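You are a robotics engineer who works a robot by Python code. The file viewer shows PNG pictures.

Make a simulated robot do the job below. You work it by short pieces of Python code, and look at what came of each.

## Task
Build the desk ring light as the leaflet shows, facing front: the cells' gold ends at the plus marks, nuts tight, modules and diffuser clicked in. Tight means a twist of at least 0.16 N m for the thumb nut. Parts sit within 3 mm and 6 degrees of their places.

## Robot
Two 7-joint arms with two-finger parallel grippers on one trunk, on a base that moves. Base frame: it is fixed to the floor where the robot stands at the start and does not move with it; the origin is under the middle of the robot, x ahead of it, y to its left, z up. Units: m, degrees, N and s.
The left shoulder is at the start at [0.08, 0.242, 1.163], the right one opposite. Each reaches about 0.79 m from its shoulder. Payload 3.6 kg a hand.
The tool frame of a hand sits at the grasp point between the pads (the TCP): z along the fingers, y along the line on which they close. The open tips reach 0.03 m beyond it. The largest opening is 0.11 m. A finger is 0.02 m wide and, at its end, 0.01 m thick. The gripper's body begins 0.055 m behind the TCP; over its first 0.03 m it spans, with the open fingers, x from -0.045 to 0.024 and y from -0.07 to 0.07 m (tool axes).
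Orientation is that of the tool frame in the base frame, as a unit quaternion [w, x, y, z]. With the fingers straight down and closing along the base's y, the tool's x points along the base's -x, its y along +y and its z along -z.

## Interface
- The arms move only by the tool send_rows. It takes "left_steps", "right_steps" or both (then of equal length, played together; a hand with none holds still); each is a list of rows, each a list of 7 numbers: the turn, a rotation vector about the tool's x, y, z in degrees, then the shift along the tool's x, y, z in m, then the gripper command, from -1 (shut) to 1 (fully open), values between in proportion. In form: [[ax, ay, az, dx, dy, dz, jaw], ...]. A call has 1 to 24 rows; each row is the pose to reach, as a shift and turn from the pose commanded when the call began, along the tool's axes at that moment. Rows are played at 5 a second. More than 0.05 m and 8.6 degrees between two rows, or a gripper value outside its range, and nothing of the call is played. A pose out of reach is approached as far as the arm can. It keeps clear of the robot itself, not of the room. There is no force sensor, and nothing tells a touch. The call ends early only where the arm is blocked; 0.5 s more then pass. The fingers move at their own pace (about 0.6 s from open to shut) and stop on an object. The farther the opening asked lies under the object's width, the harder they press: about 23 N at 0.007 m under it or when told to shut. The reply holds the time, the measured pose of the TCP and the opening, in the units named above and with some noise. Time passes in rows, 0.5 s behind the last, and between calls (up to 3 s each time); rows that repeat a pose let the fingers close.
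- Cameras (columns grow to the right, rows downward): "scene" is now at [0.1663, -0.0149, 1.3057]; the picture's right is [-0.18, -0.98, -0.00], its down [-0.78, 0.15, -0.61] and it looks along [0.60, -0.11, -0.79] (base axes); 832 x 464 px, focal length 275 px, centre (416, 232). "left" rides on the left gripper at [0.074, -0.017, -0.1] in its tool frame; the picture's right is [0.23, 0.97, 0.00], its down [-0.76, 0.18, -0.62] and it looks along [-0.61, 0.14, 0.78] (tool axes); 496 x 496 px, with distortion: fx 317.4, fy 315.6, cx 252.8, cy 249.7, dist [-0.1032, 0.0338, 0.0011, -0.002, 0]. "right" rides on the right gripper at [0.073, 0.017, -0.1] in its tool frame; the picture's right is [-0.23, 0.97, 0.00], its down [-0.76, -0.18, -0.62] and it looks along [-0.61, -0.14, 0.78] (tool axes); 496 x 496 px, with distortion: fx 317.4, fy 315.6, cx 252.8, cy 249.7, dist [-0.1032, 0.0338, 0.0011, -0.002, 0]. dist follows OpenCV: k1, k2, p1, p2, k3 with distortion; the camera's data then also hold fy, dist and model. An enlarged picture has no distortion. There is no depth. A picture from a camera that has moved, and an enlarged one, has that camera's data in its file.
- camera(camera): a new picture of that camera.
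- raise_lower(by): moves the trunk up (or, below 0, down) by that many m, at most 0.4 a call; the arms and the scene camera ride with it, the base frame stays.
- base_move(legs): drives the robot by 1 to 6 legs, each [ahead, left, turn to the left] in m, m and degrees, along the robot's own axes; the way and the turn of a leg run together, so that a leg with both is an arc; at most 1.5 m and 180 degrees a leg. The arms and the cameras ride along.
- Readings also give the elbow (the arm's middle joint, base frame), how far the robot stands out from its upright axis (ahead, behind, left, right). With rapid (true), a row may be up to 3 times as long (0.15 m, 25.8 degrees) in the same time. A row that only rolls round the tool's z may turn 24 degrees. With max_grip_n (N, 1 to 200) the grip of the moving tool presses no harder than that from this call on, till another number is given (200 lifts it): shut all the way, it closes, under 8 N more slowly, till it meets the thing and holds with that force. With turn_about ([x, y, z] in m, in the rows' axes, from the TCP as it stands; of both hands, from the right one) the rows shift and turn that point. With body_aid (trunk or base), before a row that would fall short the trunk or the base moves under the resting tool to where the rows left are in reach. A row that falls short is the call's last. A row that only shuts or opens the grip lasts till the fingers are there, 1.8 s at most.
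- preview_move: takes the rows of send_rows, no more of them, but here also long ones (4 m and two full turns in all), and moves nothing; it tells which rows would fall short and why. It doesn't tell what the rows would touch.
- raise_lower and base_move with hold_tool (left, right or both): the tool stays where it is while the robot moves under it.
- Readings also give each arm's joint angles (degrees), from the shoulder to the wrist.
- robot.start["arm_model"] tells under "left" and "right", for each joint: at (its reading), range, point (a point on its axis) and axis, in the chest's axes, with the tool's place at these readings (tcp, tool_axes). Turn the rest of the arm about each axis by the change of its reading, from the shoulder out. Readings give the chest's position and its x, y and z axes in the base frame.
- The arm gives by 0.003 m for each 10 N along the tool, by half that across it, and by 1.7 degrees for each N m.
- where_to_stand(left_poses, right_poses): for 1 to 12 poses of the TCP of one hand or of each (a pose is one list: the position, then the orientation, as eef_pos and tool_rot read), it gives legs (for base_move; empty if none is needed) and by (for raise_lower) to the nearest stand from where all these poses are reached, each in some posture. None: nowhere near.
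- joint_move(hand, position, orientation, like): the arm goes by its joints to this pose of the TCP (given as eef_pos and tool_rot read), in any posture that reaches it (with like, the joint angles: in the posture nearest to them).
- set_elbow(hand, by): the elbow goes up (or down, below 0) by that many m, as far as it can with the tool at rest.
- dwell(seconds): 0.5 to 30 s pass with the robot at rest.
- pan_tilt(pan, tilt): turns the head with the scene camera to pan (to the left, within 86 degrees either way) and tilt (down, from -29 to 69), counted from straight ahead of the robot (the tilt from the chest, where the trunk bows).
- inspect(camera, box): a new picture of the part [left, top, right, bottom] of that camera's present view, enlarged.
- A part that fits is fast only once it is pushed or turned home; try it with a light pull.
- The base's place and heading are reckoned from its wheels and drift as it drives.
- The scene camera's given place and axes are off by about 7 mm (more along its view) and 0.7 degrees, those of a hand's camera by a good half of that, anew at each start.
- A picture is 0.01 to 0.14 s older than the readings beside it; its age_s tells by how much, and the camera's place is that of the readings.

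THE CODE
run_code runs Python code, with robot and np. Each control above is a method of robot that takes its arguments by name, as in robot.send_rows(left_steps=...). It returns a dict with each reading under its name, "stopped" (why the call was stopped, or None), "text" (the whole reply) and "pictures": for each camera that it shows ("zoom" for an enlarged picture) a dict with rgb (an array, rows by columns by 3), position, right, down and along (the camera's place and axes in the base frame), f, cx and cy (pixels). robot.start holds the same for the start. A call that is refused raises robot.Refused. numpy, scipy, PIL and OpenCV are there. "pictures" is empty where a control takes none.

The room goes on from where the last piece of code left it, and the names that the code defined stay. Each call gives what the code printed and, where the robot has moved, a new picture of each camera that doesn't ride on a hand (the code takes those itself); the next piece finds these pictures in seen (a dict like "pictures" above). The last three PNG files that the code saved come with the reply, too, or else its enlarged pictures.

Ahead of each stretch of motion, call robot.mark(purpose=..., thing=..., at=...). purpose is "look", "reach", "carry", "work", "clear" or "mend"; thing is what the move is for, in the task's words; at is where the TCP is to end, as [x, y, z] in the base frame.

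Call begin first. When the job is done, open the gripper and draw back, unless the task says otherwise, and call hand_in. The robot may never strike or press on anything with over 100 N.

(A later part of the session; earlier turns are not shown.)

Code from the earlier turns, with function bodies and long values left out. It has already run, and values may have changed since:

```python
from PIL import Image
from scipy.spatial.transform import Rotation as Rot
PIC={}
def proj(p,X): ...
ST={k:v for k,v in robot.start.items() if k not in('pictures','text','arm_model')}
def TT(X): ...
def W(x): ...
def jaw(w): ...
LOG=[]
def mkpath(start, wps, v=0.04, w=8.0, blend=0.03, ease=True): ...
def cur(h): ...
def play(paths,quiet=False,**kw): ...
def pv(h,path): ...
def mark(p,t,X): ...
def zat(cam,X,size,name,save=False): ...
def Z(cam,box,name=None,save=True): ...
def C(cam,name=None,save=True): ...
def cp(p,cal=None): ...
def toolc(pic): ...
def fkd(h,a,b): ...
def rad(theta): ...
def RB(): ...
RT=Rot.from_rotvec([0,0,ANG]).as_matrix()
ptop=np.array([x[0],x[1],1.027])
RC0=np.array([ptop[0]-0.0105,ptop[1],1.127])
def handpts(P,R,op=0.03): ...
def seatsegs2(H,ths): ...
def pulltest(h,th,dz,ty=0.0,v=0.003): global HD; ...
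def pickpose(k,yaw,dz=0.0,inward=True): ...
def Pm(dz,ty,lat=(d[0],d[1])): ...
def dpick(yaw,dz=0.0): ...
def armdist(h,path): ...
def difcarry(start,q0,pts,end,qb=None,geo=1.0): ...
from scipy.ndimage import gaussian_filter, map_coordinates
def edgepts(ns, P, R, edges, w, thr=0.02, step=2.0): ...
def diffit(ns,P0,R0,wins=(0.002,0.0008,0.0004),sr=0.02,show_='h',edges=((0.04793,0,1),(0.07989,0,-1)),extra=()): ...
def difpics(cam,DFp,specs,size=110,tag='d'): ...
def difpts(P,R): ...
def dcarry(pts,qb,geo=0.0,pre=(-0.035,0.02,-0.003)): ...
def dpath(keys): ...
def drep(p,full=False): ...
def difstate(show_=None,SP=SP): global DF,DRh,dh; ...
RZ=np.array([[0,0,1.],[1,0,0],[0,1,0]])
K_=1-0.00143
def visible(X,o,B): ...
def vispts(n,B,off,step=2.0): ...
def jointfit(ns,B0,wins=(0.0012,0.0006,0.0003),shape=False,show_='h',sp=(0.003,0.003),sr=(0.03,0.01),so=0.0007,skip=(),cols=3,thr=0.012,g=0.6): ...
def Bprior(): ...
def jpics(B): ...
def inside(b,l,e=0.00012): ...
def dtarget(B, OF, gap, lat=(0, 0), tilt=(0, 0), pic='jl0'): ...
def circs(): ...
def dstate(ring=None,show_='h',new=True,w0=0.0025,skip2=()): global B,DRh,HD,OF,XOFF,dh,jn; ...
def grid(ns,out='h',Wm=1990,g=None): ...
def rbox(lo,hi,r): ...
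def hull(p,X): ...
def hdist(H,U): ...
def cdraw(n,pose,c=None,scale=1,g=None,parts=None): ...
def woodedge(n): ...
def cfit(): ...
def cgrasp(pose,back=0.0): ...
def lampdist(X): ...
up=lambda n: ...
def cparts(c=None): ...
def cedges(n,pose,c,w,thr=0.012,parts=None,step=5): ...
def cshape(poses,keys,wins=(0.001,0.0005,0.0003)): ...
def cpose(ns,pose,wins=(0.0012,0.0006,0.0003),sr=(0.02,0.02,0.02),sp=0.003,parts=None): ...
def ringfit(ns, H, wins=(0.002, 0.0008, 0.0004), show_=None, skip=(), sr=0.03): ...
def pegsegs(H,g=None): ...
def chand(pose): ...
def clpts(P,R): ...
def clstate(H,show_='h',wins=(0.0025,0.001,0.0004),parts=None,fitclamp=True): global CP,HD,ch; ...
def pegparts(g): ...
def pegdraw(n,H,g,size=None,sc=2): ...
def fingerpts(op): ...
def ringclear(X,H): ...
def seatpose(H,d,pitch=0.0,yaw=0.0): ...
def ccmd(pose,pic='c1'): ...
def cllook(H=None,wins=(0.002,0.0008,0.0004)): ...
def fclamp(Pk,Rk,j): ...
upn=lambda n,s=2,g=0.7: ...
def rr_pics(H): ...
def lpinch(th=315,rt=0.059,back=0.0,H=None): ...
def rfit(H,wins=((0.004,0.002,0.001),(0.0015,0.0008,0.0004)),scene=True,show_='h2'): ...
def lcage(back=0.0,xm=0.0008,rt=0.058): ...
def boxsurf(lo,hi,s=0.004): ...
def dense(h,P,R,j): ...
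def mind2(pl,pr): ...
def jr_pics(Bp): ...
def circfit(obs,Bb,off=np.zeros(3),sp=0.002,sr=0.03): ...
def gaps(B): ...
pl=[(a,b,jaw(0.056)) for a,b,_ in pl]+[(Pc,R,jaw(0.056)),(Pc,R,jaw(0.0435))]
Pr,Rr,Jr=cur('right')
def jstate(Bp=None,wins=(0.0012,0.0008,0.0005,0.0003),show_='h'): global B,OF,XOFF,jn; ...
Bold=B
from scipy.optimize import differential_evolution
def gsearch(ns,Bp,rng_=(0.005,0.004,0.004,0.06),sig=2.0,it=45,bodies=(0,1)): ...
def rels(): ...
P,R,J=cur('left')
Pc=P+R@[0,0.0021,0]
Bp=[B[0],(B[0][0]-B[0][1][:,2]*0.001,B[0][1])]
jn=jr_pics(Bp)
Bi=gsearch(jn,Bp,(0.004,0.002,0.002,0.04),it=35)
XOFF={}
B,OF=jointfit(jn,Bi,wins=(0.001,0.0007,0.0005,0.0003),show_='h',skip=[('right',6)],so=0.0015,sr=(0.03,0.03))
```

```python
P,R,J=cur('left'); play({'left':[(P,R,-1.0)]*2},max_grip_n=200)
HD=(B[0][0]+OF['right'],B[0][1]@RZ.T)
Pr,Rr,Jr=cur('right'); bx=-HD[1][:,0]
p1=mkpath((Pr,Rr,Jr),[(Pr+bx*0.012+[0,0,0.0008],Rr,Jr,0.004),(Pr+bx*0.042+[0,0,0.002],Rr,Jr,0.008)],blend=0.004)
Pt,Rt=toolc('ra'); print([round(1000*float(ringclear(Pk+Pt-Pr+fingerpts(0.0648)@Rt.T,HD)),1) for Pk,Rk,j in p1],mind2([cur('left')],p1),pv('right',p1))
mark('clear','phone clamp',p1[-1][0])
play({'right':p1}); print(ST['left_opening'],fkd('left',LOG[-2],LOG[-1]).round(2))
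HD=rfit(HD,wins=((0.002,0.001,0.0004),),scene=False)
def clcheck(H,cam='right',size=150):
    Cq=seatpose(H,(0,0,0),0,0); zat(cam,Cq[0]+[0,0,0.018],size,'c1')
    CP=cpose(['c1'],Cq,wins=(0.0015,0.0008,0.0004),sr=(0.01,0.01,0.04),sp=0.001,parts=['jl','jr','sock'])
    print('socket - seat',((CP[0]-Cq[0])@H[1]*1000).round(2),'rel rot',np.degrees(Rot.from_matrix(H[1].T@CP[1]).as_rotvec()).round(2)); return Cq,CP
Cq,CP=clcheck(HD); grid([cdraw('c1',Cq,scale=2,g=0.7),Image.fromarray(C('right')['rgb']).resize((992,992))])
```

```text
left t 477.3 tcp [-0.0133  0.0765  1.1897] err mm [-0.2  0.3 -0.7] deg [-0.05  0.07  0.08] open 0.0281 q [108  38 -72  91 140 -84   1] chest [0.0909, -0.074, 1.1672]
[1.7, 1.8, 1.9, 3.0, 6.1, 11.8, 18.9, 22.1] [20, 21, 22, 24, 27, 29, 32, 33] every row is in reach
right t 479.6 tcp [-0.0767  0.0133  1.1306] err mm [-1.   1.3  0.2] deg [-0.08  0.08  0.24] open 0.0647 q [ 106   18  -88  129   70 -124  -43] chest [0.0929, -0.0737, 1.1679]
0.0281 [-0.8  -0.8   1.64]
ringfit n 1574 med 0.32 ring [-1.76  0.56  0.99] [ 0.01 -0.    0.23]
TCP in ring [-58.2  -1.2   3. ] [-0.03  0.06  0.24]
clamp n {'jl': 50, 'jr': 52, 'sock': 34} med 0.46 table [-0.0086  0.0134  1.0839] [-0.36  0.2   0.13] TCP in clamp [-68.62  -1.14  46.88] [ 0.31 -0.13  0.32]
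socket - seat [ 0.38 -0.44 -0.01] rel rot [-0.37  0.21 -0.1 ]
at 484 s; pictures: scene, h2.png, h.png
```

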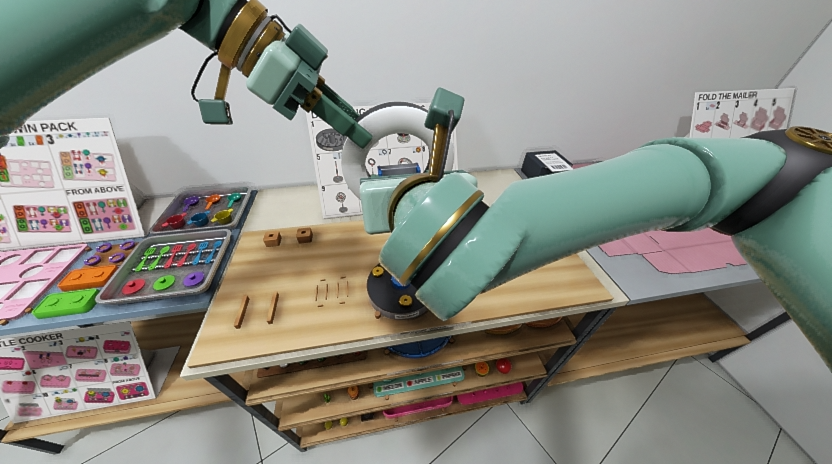

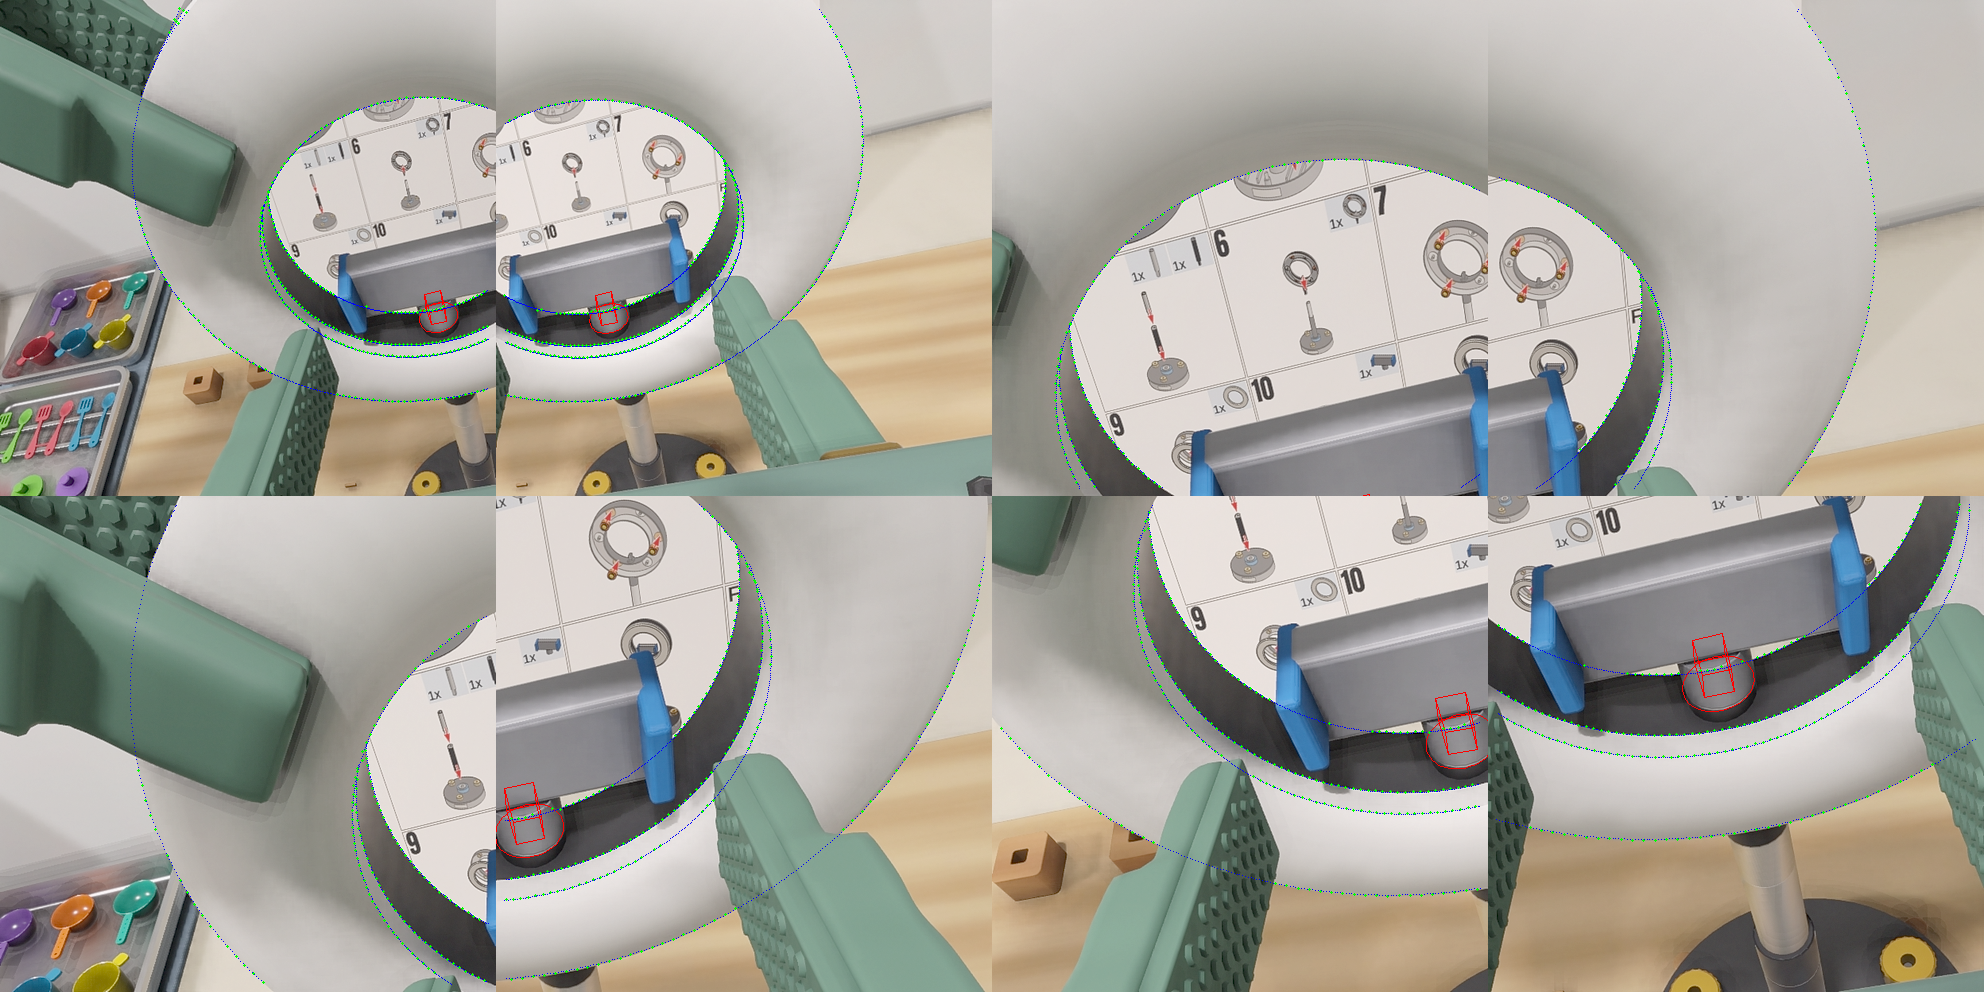

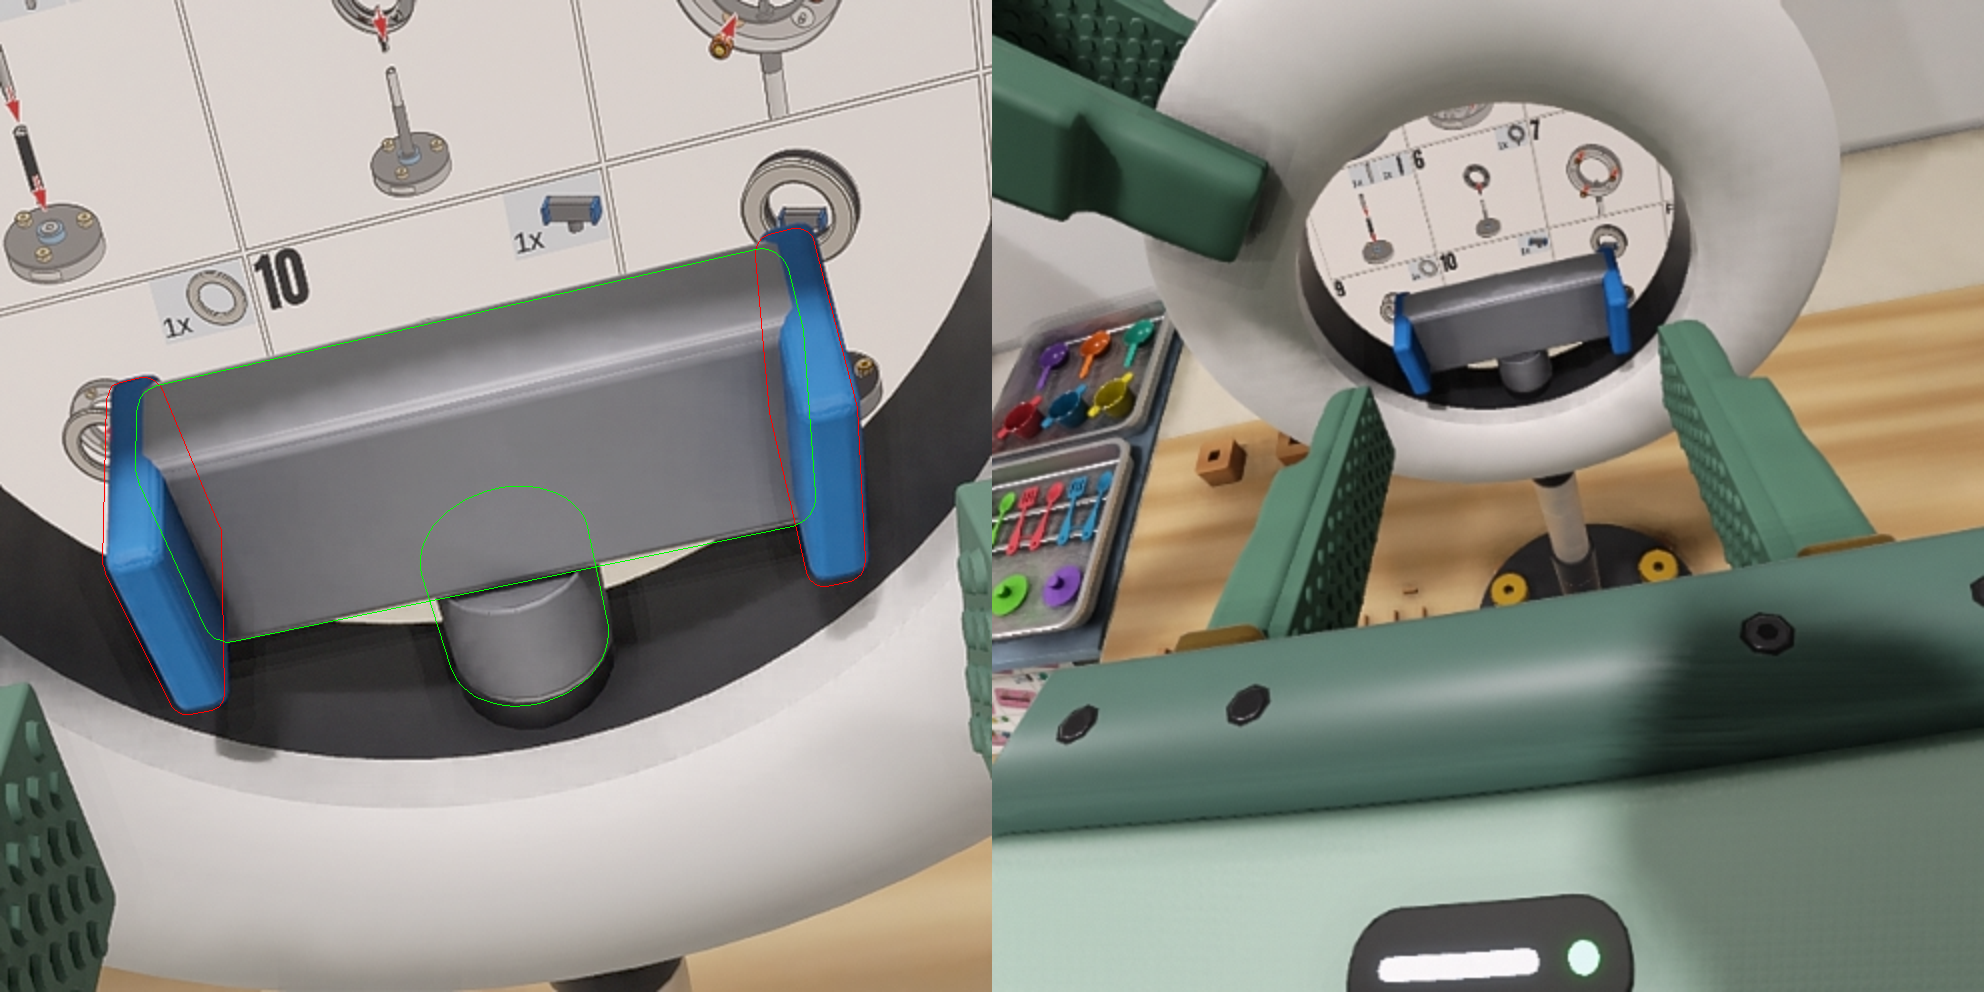

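```python
Pr,Rr,Jr=cur('right')
p1=mkpath((Pr,Rr,Jr),[(W([-0.089,-0.04,1.132]),Rr,jaw(0.075),0.025),(W([-0.075,-0.21,1.125]),Rr,1.0,0.035)],blend=0.03)
print(pv('right',p1),[round(1000*lampdist(handpts(P,R,(j+1)*0.055))) for P,R,j in p1],mind2([cur('left')],p1))
mark('clear','phone clamp',p1[-1][0]); play({'right':p1})
Z('scene',[330,245,480,329],'m_base',False)
for k,z in enumerate((1.03,0.945,0.86)): zat('scene',W([-0.008,0.0135,z]),26,f'j{k}')
grid([upn('m_base')],'h'); grid(['j0','j1','j2','hb'],'h2',Wm=1700,g=0.7)
```

```text
every row is in reach [22, 28, 42, 28, 25, 40, 67, 80] [37, 52, 71, 94, 120, 148, 178, 191]
right t 487.9 tcp [-0.0753 -0.2069  1.1272] err mm [-0.3  3.1  2.2] deg [-0.02  0.05  0.58] open 0.11 q [100  66 -84 138  50 -77 -83] chest [0.0928, -0.0738, 1.1679]
at 489 s; pictures: scene, h.png, h2.png
```

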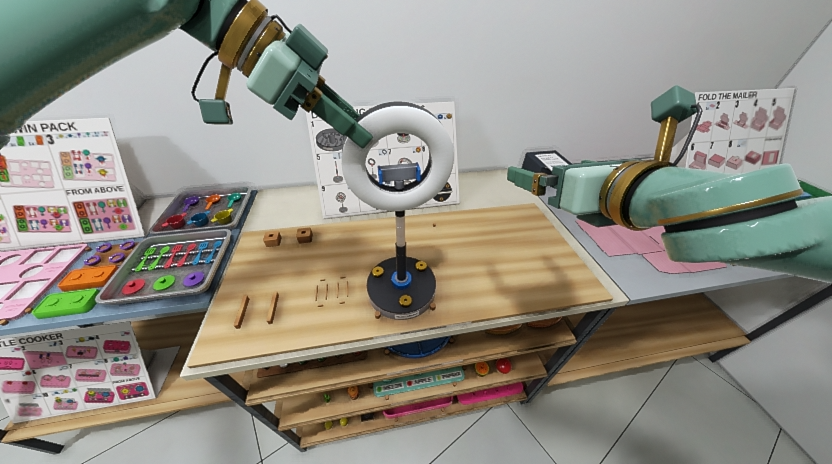

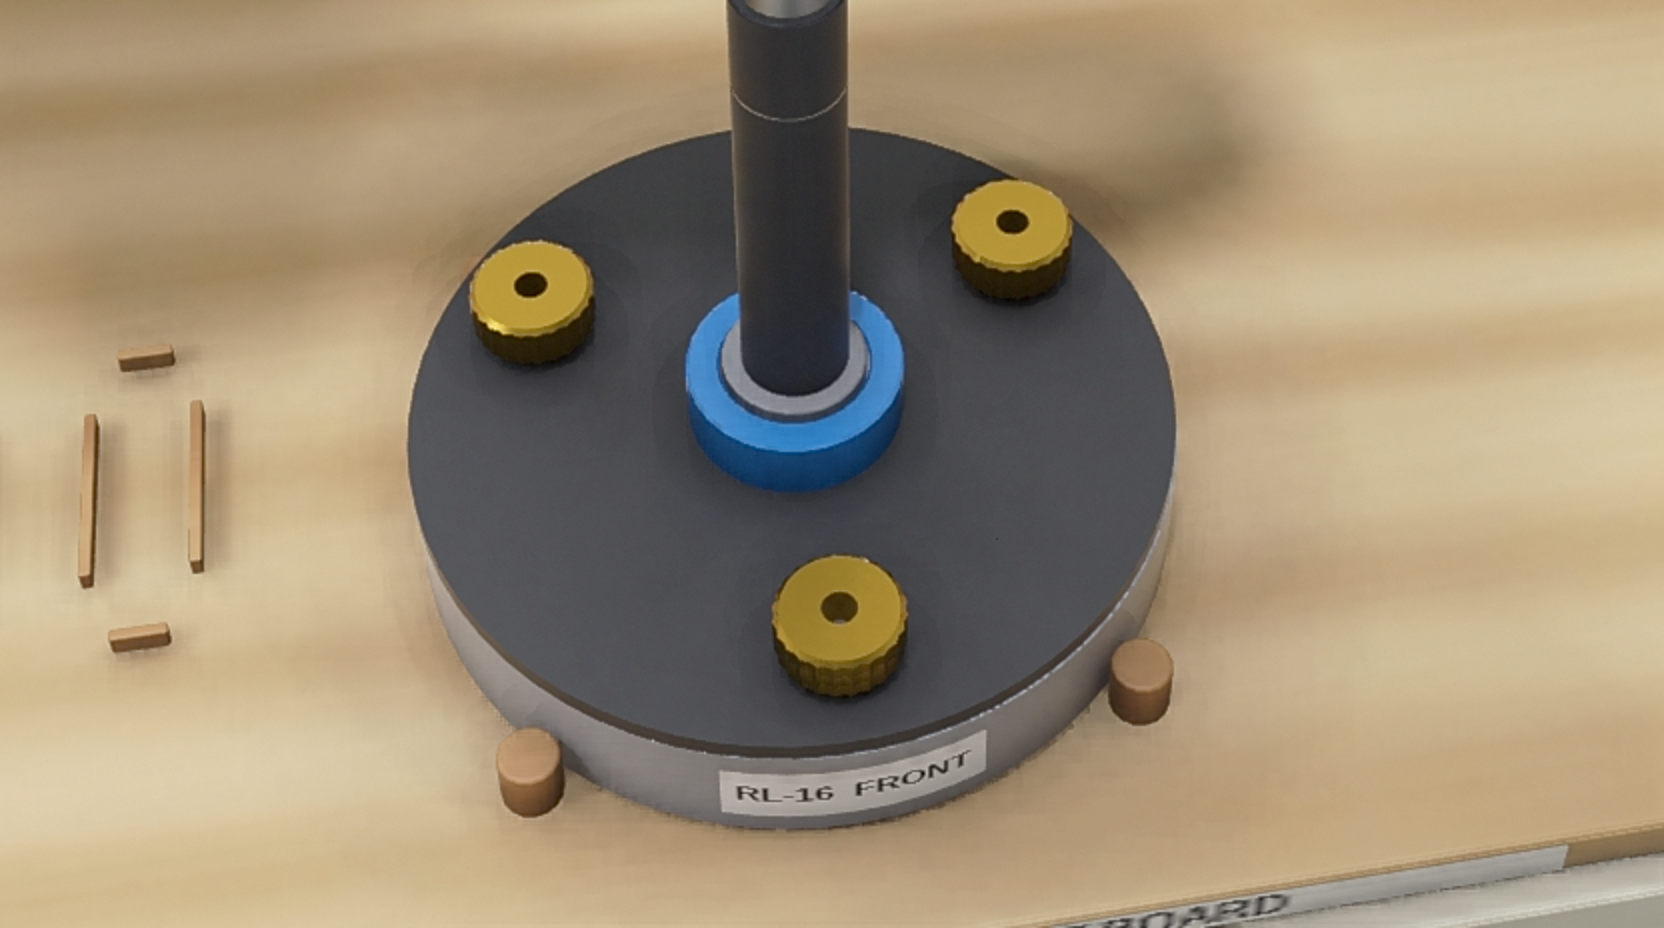

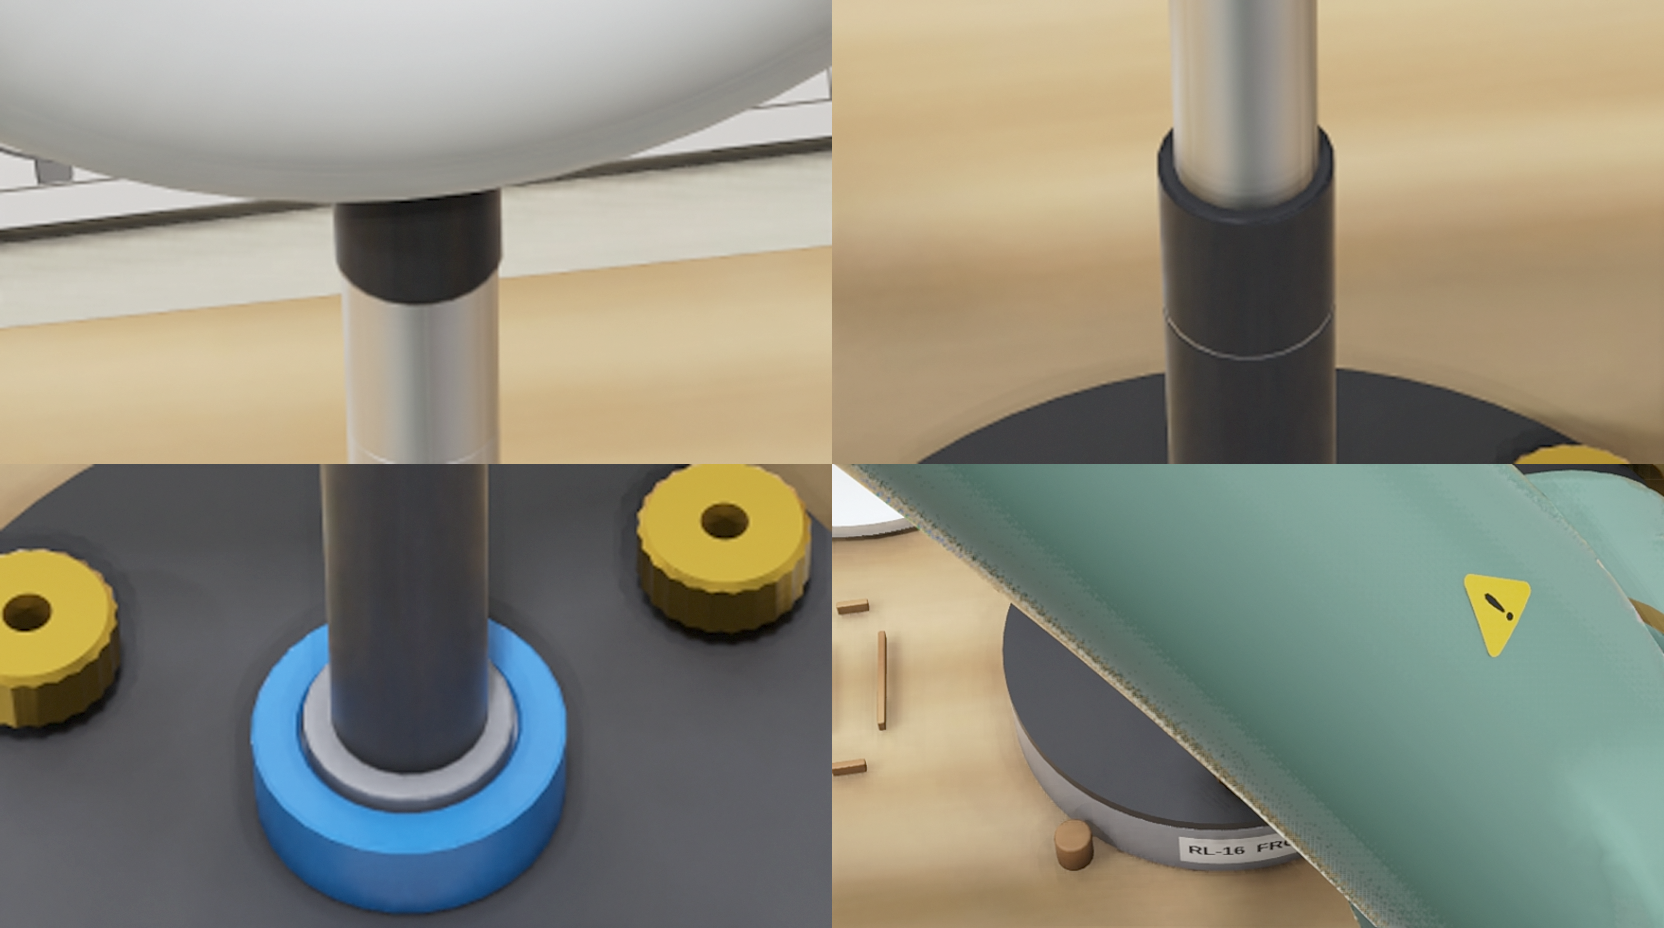

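```python
import inspect as _i
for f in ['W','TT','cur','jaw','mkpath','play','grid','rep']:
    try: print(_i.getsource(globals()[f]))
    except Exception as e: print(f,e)
P,R,j=cur('left')[:3] if len(cur('left'))>=3 else (None,None,None)
print(cur('left'))
print('TT',TT(cur('left')[0]), (RT.T@cur('left')[1]).round(3))
print('RC0',RC0)
C('scene','s0'); C('left','l0'); C('right','r0')
```

```text
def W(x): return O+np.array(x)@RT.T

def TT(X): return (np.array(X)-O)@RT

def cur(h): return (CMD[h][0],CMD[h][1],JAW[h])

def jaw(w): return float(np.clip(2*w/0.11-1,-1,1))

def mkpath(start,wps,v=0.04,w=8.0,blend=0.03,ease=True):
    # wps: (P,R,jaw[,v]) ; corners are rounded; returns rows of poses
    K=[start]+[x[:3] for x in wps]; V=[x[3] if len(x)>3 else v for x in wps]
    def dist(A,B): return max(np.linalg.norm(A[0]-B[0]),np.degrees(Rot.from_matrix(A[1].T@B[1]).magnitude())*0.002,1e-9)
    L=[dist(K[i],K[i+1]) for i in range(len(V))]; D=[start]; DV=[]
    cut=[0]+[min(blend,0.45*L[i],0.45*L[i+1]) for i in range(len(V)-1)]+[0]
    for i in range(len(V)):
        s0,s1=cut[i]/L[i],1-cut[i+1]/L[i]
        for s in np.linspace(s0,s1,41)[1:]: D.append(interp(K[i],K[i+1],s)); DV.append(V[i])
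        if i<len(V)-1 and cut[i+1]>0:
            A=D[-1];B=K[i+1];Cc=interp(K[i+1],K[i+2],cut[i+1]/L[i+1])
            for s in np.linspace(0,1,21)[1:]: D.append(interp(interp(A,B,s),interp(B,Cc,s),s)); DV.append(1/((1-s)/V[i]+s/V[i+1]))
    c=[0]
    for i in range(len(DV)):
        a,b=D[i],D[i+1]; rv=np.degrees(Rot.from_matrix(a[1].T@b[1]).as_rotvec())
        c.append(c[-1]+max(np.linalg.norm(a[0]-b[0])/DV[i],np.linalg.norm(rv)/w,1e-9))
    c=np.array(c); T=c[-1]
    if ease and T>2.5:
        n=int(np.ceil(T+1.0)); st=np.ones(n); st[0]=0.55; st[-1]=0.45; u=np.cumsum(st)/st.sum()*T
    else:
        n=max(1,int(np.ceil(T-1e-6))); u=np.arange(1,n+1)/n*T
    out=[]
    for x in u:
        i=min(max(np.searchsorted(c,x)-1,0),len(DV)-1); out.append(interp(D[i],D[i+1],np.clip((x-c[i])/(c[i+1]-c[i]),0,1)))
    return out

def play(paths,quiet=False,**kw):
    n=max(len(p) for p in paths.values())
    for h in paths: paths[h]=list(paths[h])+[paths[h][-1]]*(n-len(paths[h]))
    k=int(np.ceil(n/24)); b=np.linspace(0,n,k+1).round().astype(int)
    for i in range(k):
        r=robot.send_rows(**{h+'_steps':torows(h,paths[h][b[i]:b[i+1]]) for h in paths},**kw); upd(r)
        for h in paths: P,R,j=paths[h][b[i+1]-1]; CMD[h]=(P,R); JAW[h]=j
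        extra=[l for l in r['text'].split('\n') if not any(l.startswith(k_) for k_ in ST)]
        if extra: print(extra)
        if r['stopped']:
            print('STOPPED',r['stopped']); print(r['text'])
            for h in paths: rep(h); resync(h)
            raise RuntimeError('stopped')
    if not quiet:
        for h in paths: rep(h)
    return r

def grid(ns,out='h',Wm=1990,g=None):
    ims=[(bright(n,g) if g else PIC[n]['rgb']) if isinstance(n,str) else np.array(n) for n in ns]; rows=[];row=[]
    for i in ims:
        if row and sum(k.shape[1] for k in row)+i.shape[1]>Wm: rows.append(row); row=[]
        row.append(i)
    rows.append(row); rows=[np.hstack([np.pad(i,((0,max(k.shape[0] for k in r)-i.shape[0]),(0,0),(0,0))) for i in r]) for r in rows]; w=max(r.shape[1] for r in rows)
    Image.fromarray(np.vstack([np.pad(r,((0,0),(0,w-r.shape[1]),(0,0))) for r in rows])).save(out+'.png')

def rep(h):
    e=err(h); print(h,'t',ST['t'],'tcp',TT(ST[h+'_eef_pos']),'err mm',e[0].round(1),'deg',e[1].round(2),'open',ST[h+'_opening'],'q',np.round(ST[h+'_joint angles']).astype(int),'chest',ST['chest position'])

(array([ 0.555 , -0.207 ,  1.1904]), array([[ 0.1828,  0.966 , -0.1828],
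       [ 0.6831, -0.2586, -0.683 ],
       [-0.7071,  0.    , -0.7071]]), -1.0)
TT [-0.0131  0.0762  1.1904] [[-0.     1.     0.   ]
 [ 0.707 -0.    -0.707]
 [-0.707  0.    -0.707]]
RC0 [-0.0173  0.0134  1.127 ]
at 491 s; pictures: s0.png, l0.png, r0.png
```

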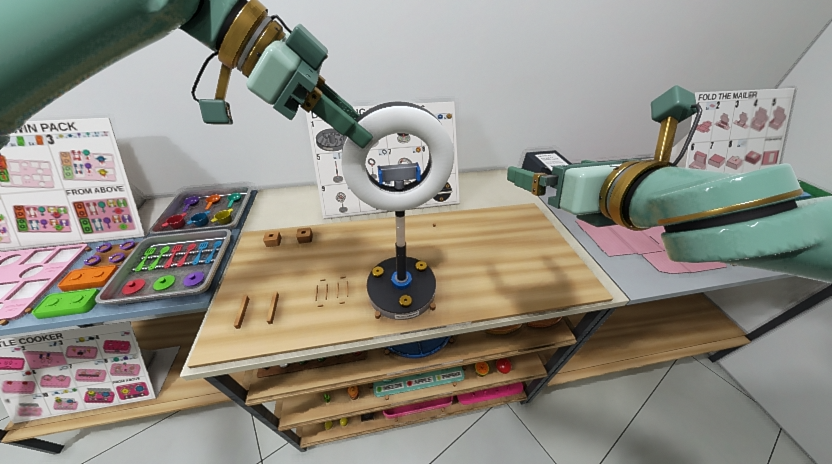

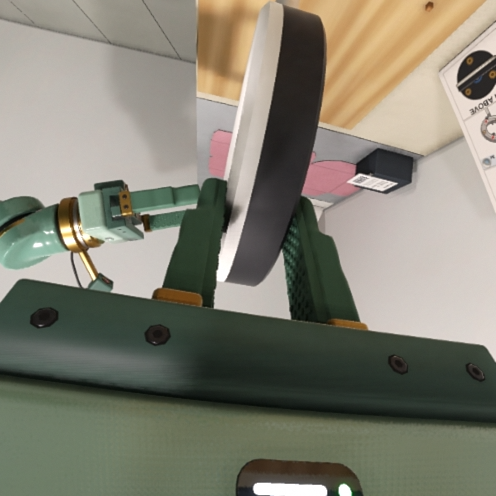

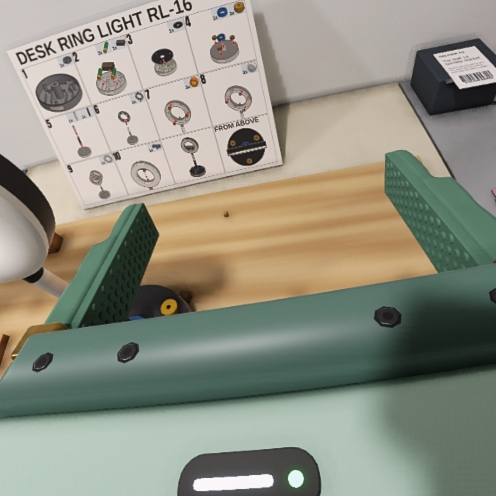

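```python
P,R,j=cur('left')
zat('scene',W(RC0),125,'pre_s')
Pend=W([-0.02,0.17,1.25])
mark('clear','desk ring light',Pend)
play({'left':[(P,R,jaw(0.06))]})
zat('scene',W(RC0),125,'post_s'); C('left','post_l')
grid(['pre_s','post_s','post_l'])
```

```text
left t 494.1 tcp [-0.0132  0.076   1.1906] err mm [-0.1 -0.2  0.2] deg [-0.07  0.22  0.02] open 0.0606 q [108  38 -72  91 140 -84   1] chest [0.0929, -0.0739, 1.1678]
at 494 s; pictures: scene, post_l.png, h.png
```

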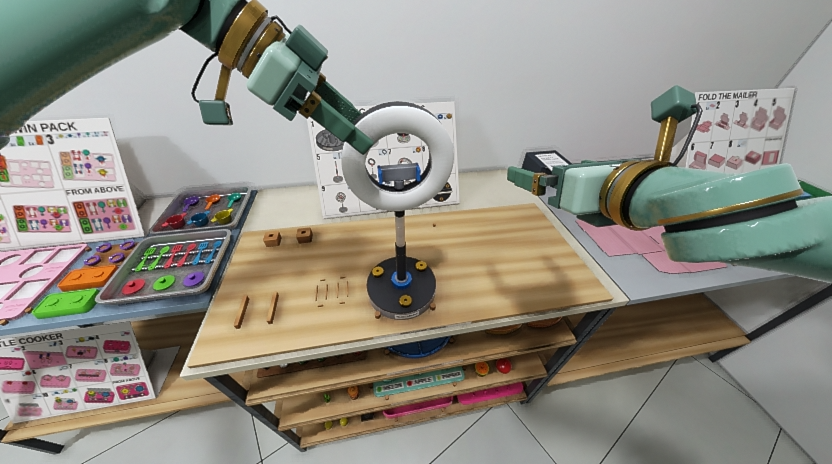

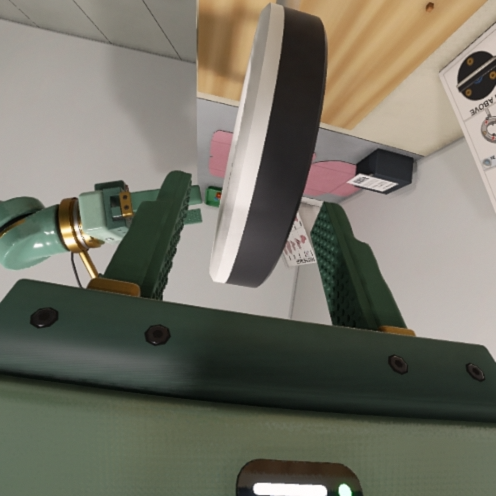

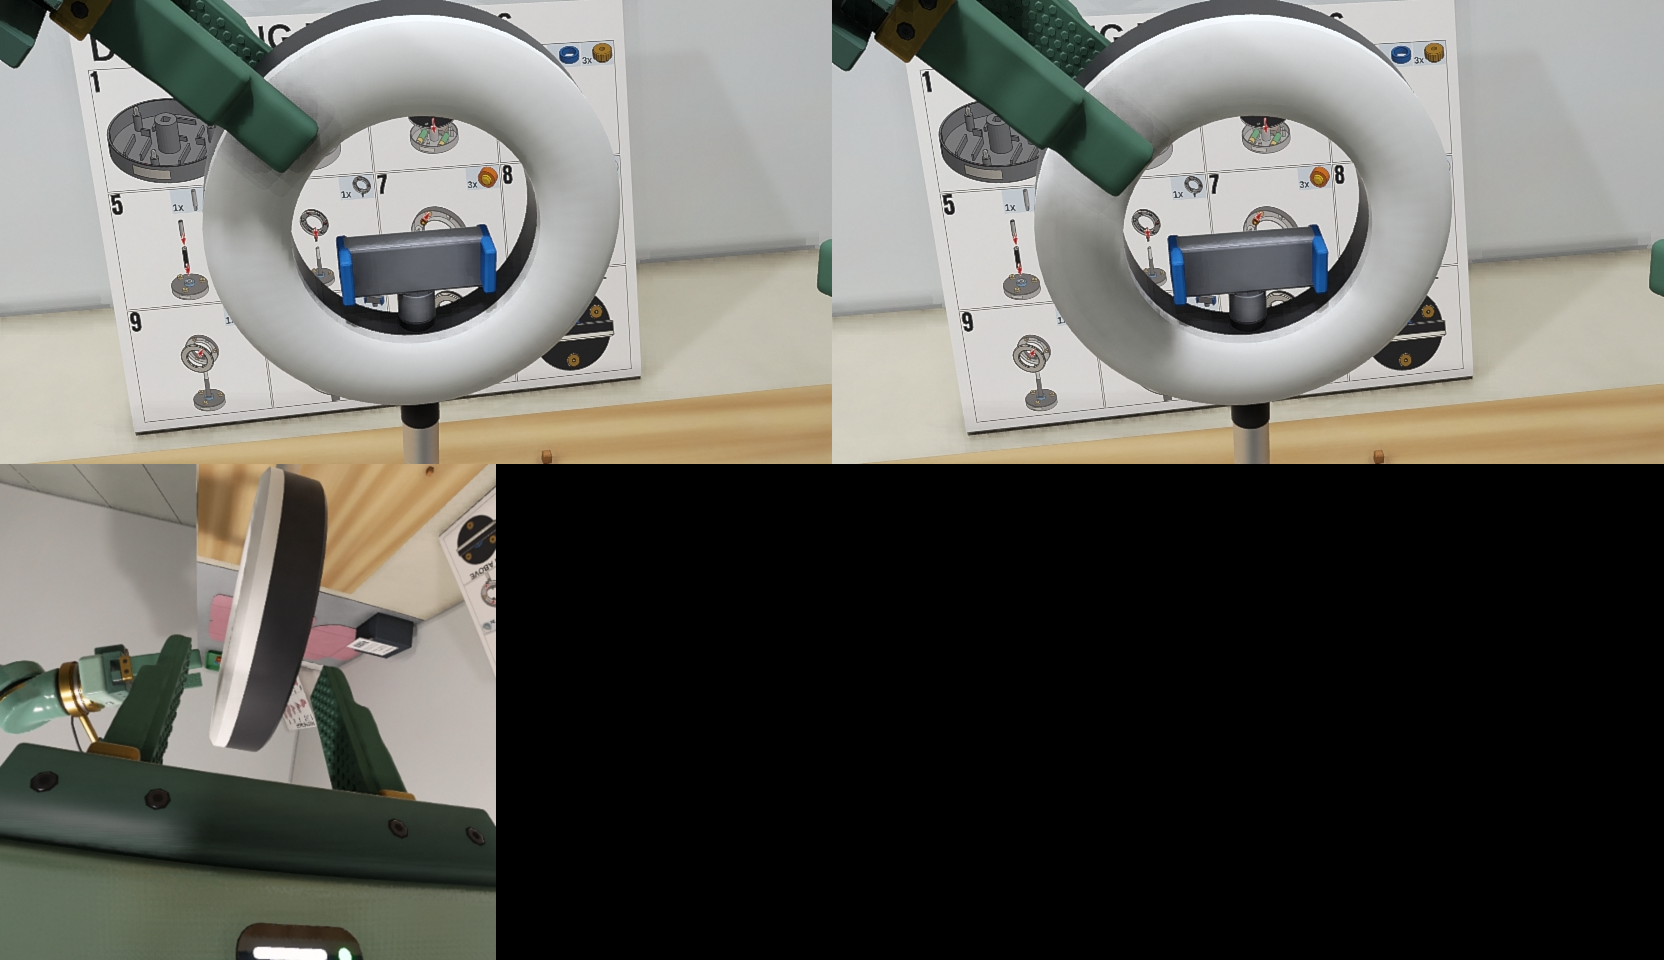

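```python
print(type(B), [ (np.round(TT(b[0]),4)) for b in B], np.round(TT(HD[0]),4))
Z('left',[180,0,360,180],'zl1'); Z('left',[170,130,340,300],'zl2')
zat('scene',W(RC0),135,'zs')
B2=jointfit(['zl1','zl2','zs'],B)
print(gaps(B2) if isinstance(B2,list) or isinstance(B2,tuple) else B2)
```

```text
<class 'list'> [array([-0.0187,  0.0138,  1.1283]), array([-0.0187,  0.0137,  1.1282])] [-0.019   0.0139  1.128 ]
n 1164 med 0.43 offs {'left': [0.3, 0.0, -0.3], 'scene': [-0.3, 0.0, 0.3]} 
ring [-1.71  0.51  1.03] axis(y,z) [-0.1  -0.03] | diffuser-ring (left,up,back) mm [-0.01  0.01 -0.  ] rel tilt [0.05 0.04]
Traceback (most recent call last):
  File "code322", line 5, in <module>
    print(gaps(B2) if isinstance(B2,list) or isinstance(B2,tuple) else B2)
          ~~~~^^^^
  File "code312", line 16, in gaps
    def gaps(B): return {th:round(float(-((B[1][0]+B[1][1]@(RZ.T@rad(th))*0.077-B[0][0])@B[0][1][:,2])*1000),1) for th in range(0,360,45)}
                                           ~~~~^^^
KeyError: 0
at 494 s; pictures: zl1.png, zl2.png, h.png
```

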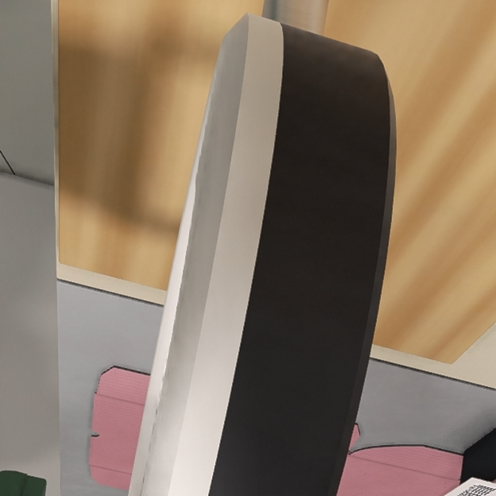

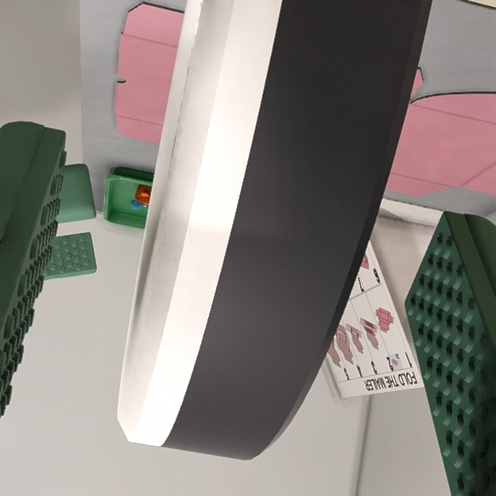

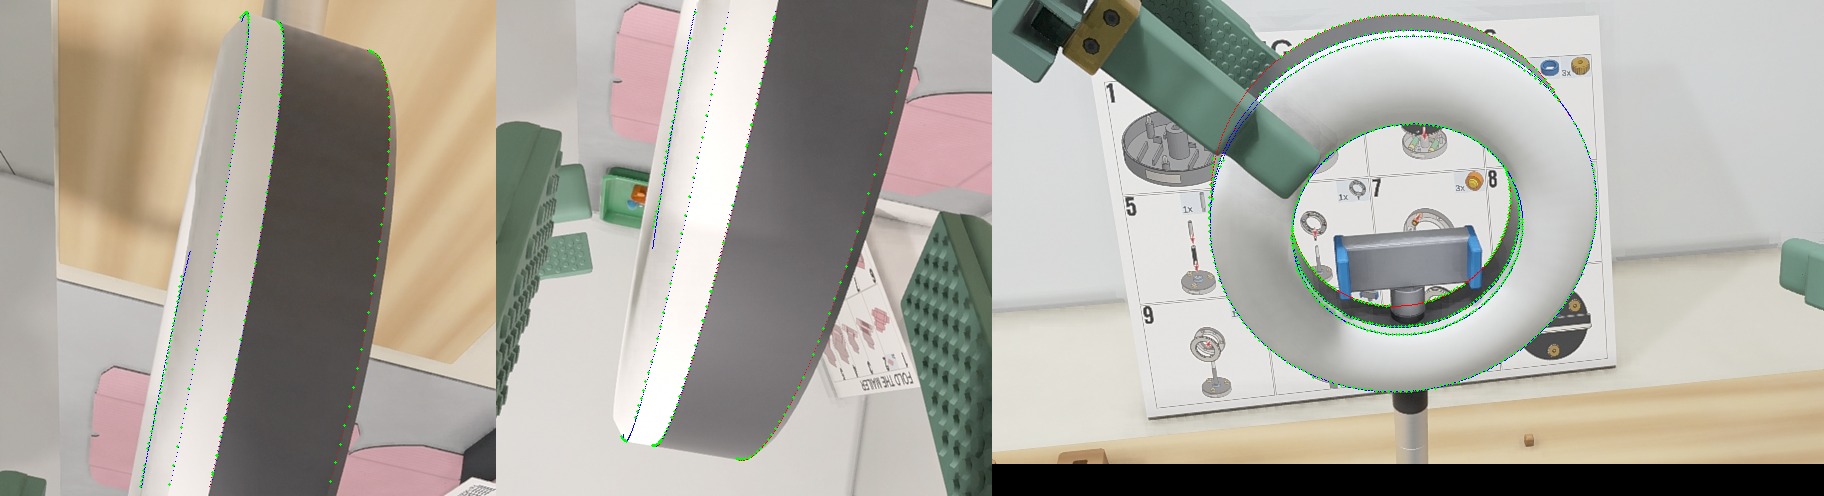

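```python
P,R,j=cur('left')
for name,wps in {'straight':[(P-R[:,2]*0.05,R,j,0.022),(P-R[:,2]*0.115,R,1.0,0.035)],
                 'bend':[(P-R[:,2]*0.055,R,j,0.022),(W([-0.013,0.18,1.245]),R,1.0,0.035)]}.items():
    path=mkpath(cur('left'),wps)
    print(name,len(path),[np.round(TT(p[0]),3).tolist()+[round(p[2],2)] for p in path])
    print(pv('left',path))
    print([int(1000*lampdist(handpts(p[0],p[1],(p[2]+1)*0.055-0.02))) for p in path])
```

```text
straight 6 [[-0.013, 0.083, 1.197, np.float64(0.09)], [-0.013, 0.096, 1.21, np.float64(0.09)], [-0.013, 0.11, 1.224, np.float64(0.16)], [-0.013, 0.128, 1.242, np.float64(0.42)], [-0.013, 0.148, 1.263, np.float64(0.82)], [-0.013, 0.157, 1.272, np.float64(1.0)]]
every row is in reach
[13, 15, 31, 57, 88, 102]
bend 6 [[-0.013, 0.084, 1.198, np.float64(0.09)], [-0.013, 0.097, 1.211, np.float64(0.09)], [-0.013, 0.113, 1.224, np.float64(0.15)], [-0.013, 0.137, 1.235, np.float64(0.4)], [-0.013, 0.167, 1.242, np.float64(0.81)], [-0.013, 0.18, 1.245, np.float64(1.0)]]
every row is in reach
[13, 16, 33, 58, 87, 100]
at 494 s; pictures: scene
```

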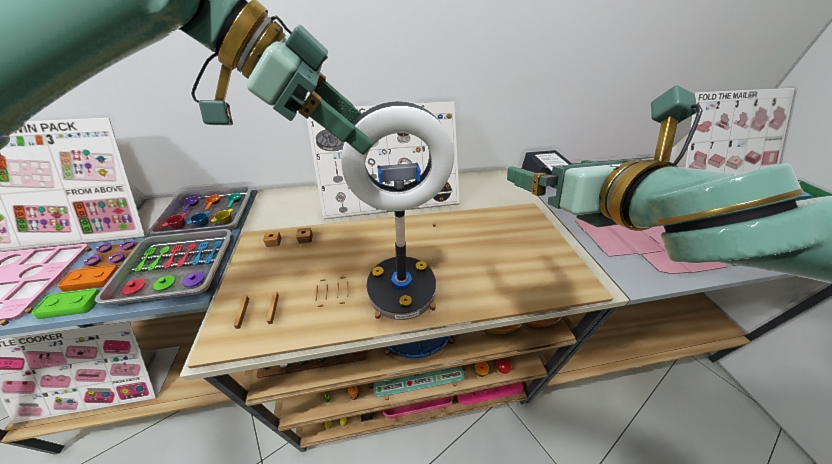

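```python
zat('scene',np.array([*W([ptop[0],ptop[1],0.83])]),85,'fb',save=True)
zat('scene',np.array([*W([ptop[0],ptop[1],0.96])]),110,'fp',save=False)
H=ringfit(['zl1','zl2','zs'],HD)
try: clcheck(H,'scene',70)
except Exception as e: print('cl',e)
grid(['fb','fp','c1'])
```

```text
ringfit n 904 med 0.58 ring [-1.56  0.51  1.04] [ 0.01  0.01 -0.14]
cl 'scene'
at 494 s; pictures: fb.png, h.png
```

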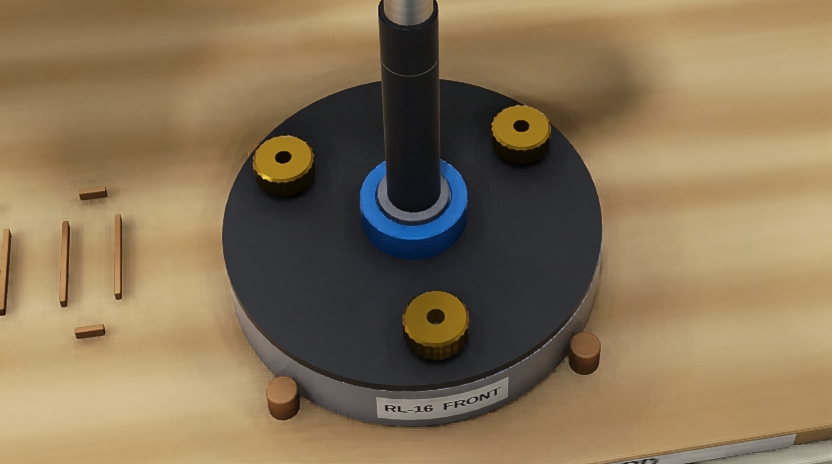

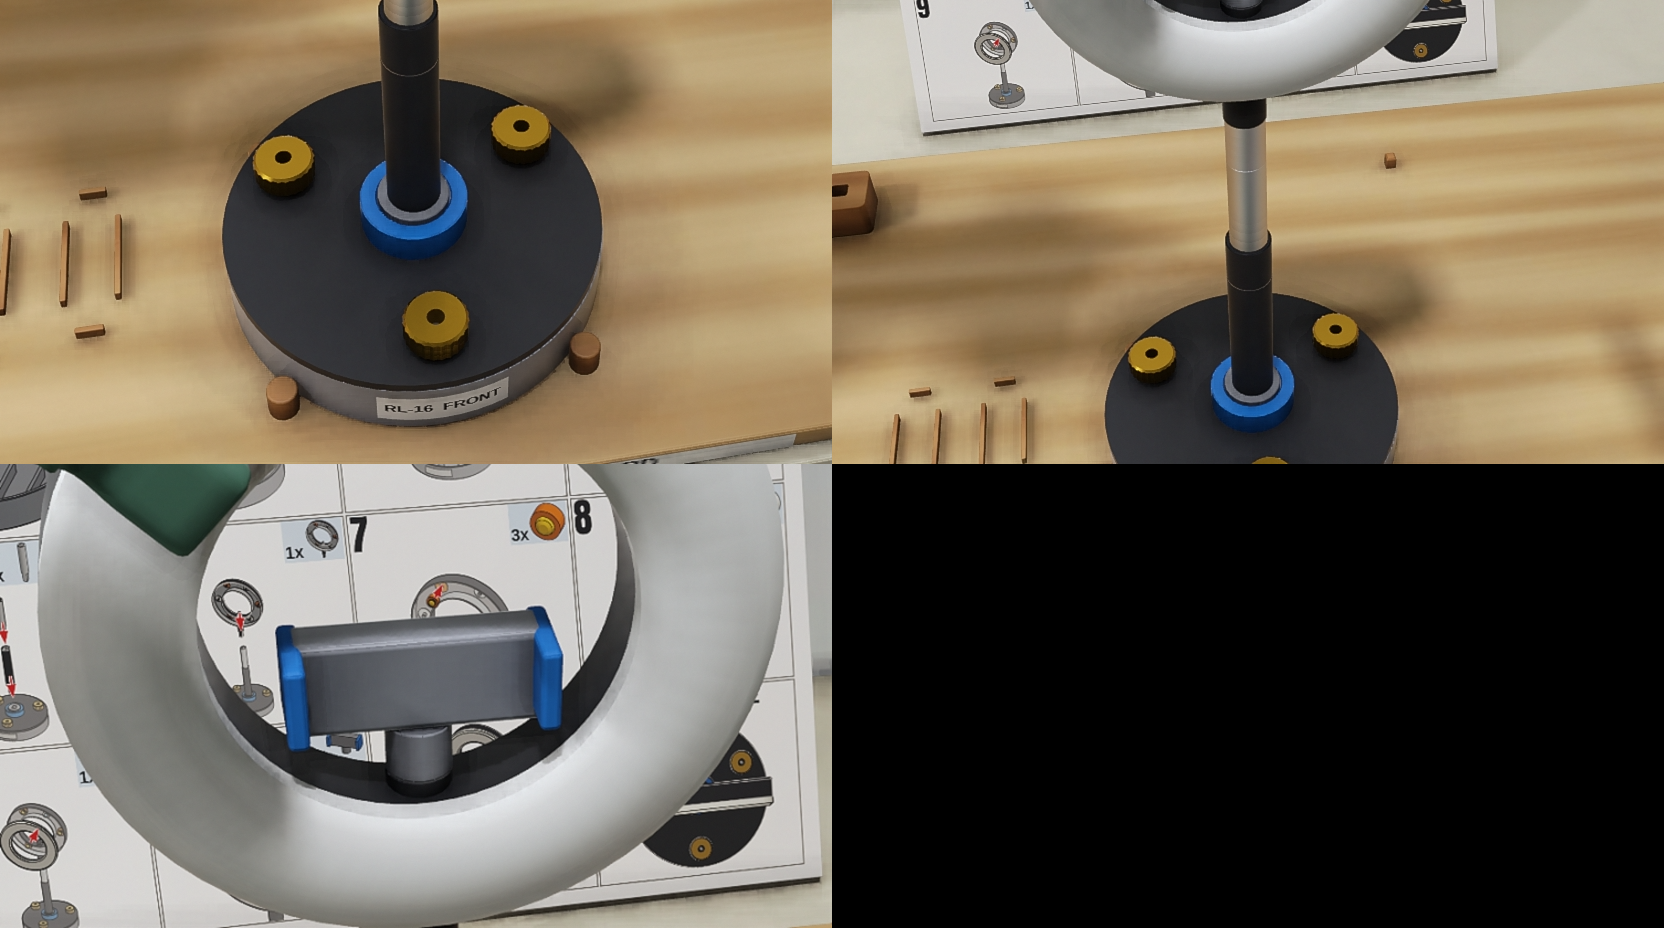

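```python
p=cp('fb')
def bp(p,uv,z):
    d=np.array(p['along'])+(uv[0]-p['cx'])/p['f']*np.array(p['right'])+(uv[1]-p['cy'])/p['f']*np.array(p['down'])
    o=np.array(p['position']); return o+d*(z-o[2])/d[2]
print(p.keys())
for z in (0.84,0.85,0.86):
    try:
        X=np.array([TT(bp(p,uv,z)) for uv in [(283.5,157),(521.5,126),(436,317)]])
        c=X.mean(0); 
        print(z,c.round(4),np.linalg.norm(X-c,axis=1).round(4),[round(float(np.degrees(np.arctan2(*(x-c)[1::-1]))),1) for x in X])
    except Exception as e: print(e)
print(ptop, np.round(TT(H[0]),4))
```

```text
dict_keys(['position', 'right', 'down', 'along', 'f', 'cx', 'cy', 'age_s', 'rgb', 'cam', 'R', 'stand', 'cmd'])
0.84 [0.003  0.0129 0.84  ] [0.058  0.0579 0.0581] [59.7, -60.0, 179.9]
0.85 [-0.0049  0.0138  0.85  ] [0.0568 0.0567 0.0569] [59.7, -60.0, 179.9]
0.86 [-0.0128  0.0148  0.86  ] [0.0556 0.0555 0.0557] [59.7, -60.0, 179.9]
[-0.0068  0.0134  1.027 ] [-0.0188  0.0139  1.128 ]
at 494 s; pictures: none, as the robot has not moved
```

```python
P,R,j=cur('left')
Pend=W([-0.013,0.18,1.245])
mark('clear','desk ring light',Pend)
path=mkpath(cur('left'),[(P-R[:,2]*0.055,R,j,0.022),(Pend,R,1.0,0.035)])
play({'left':path})
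zat('scene',W(RC0),135,'zs2'); zat('scene',W([ptop[0],ptop[1],0.83]),85,'fb2'); C('left','l2')
Cq=seatpose(H,(0,0,0),0,0); zat('scene',Cq[0]+[0,0,0.018],70,'c2')
grid(['zs2','fb2','c2','l2'])
```

```text
left t 495.6 tcp [-0.0139  0.1809  1.2452] err mm [-0.9  0.9  0.2] deg [-0.34  0.04 -0.1 ] open 0.1094 q [ 113   49  -69   88  155 -100    0] chest [0.0929, -0.0738, 1.1679]
at 496 s; pictures: scene, l2.png, h.png
```

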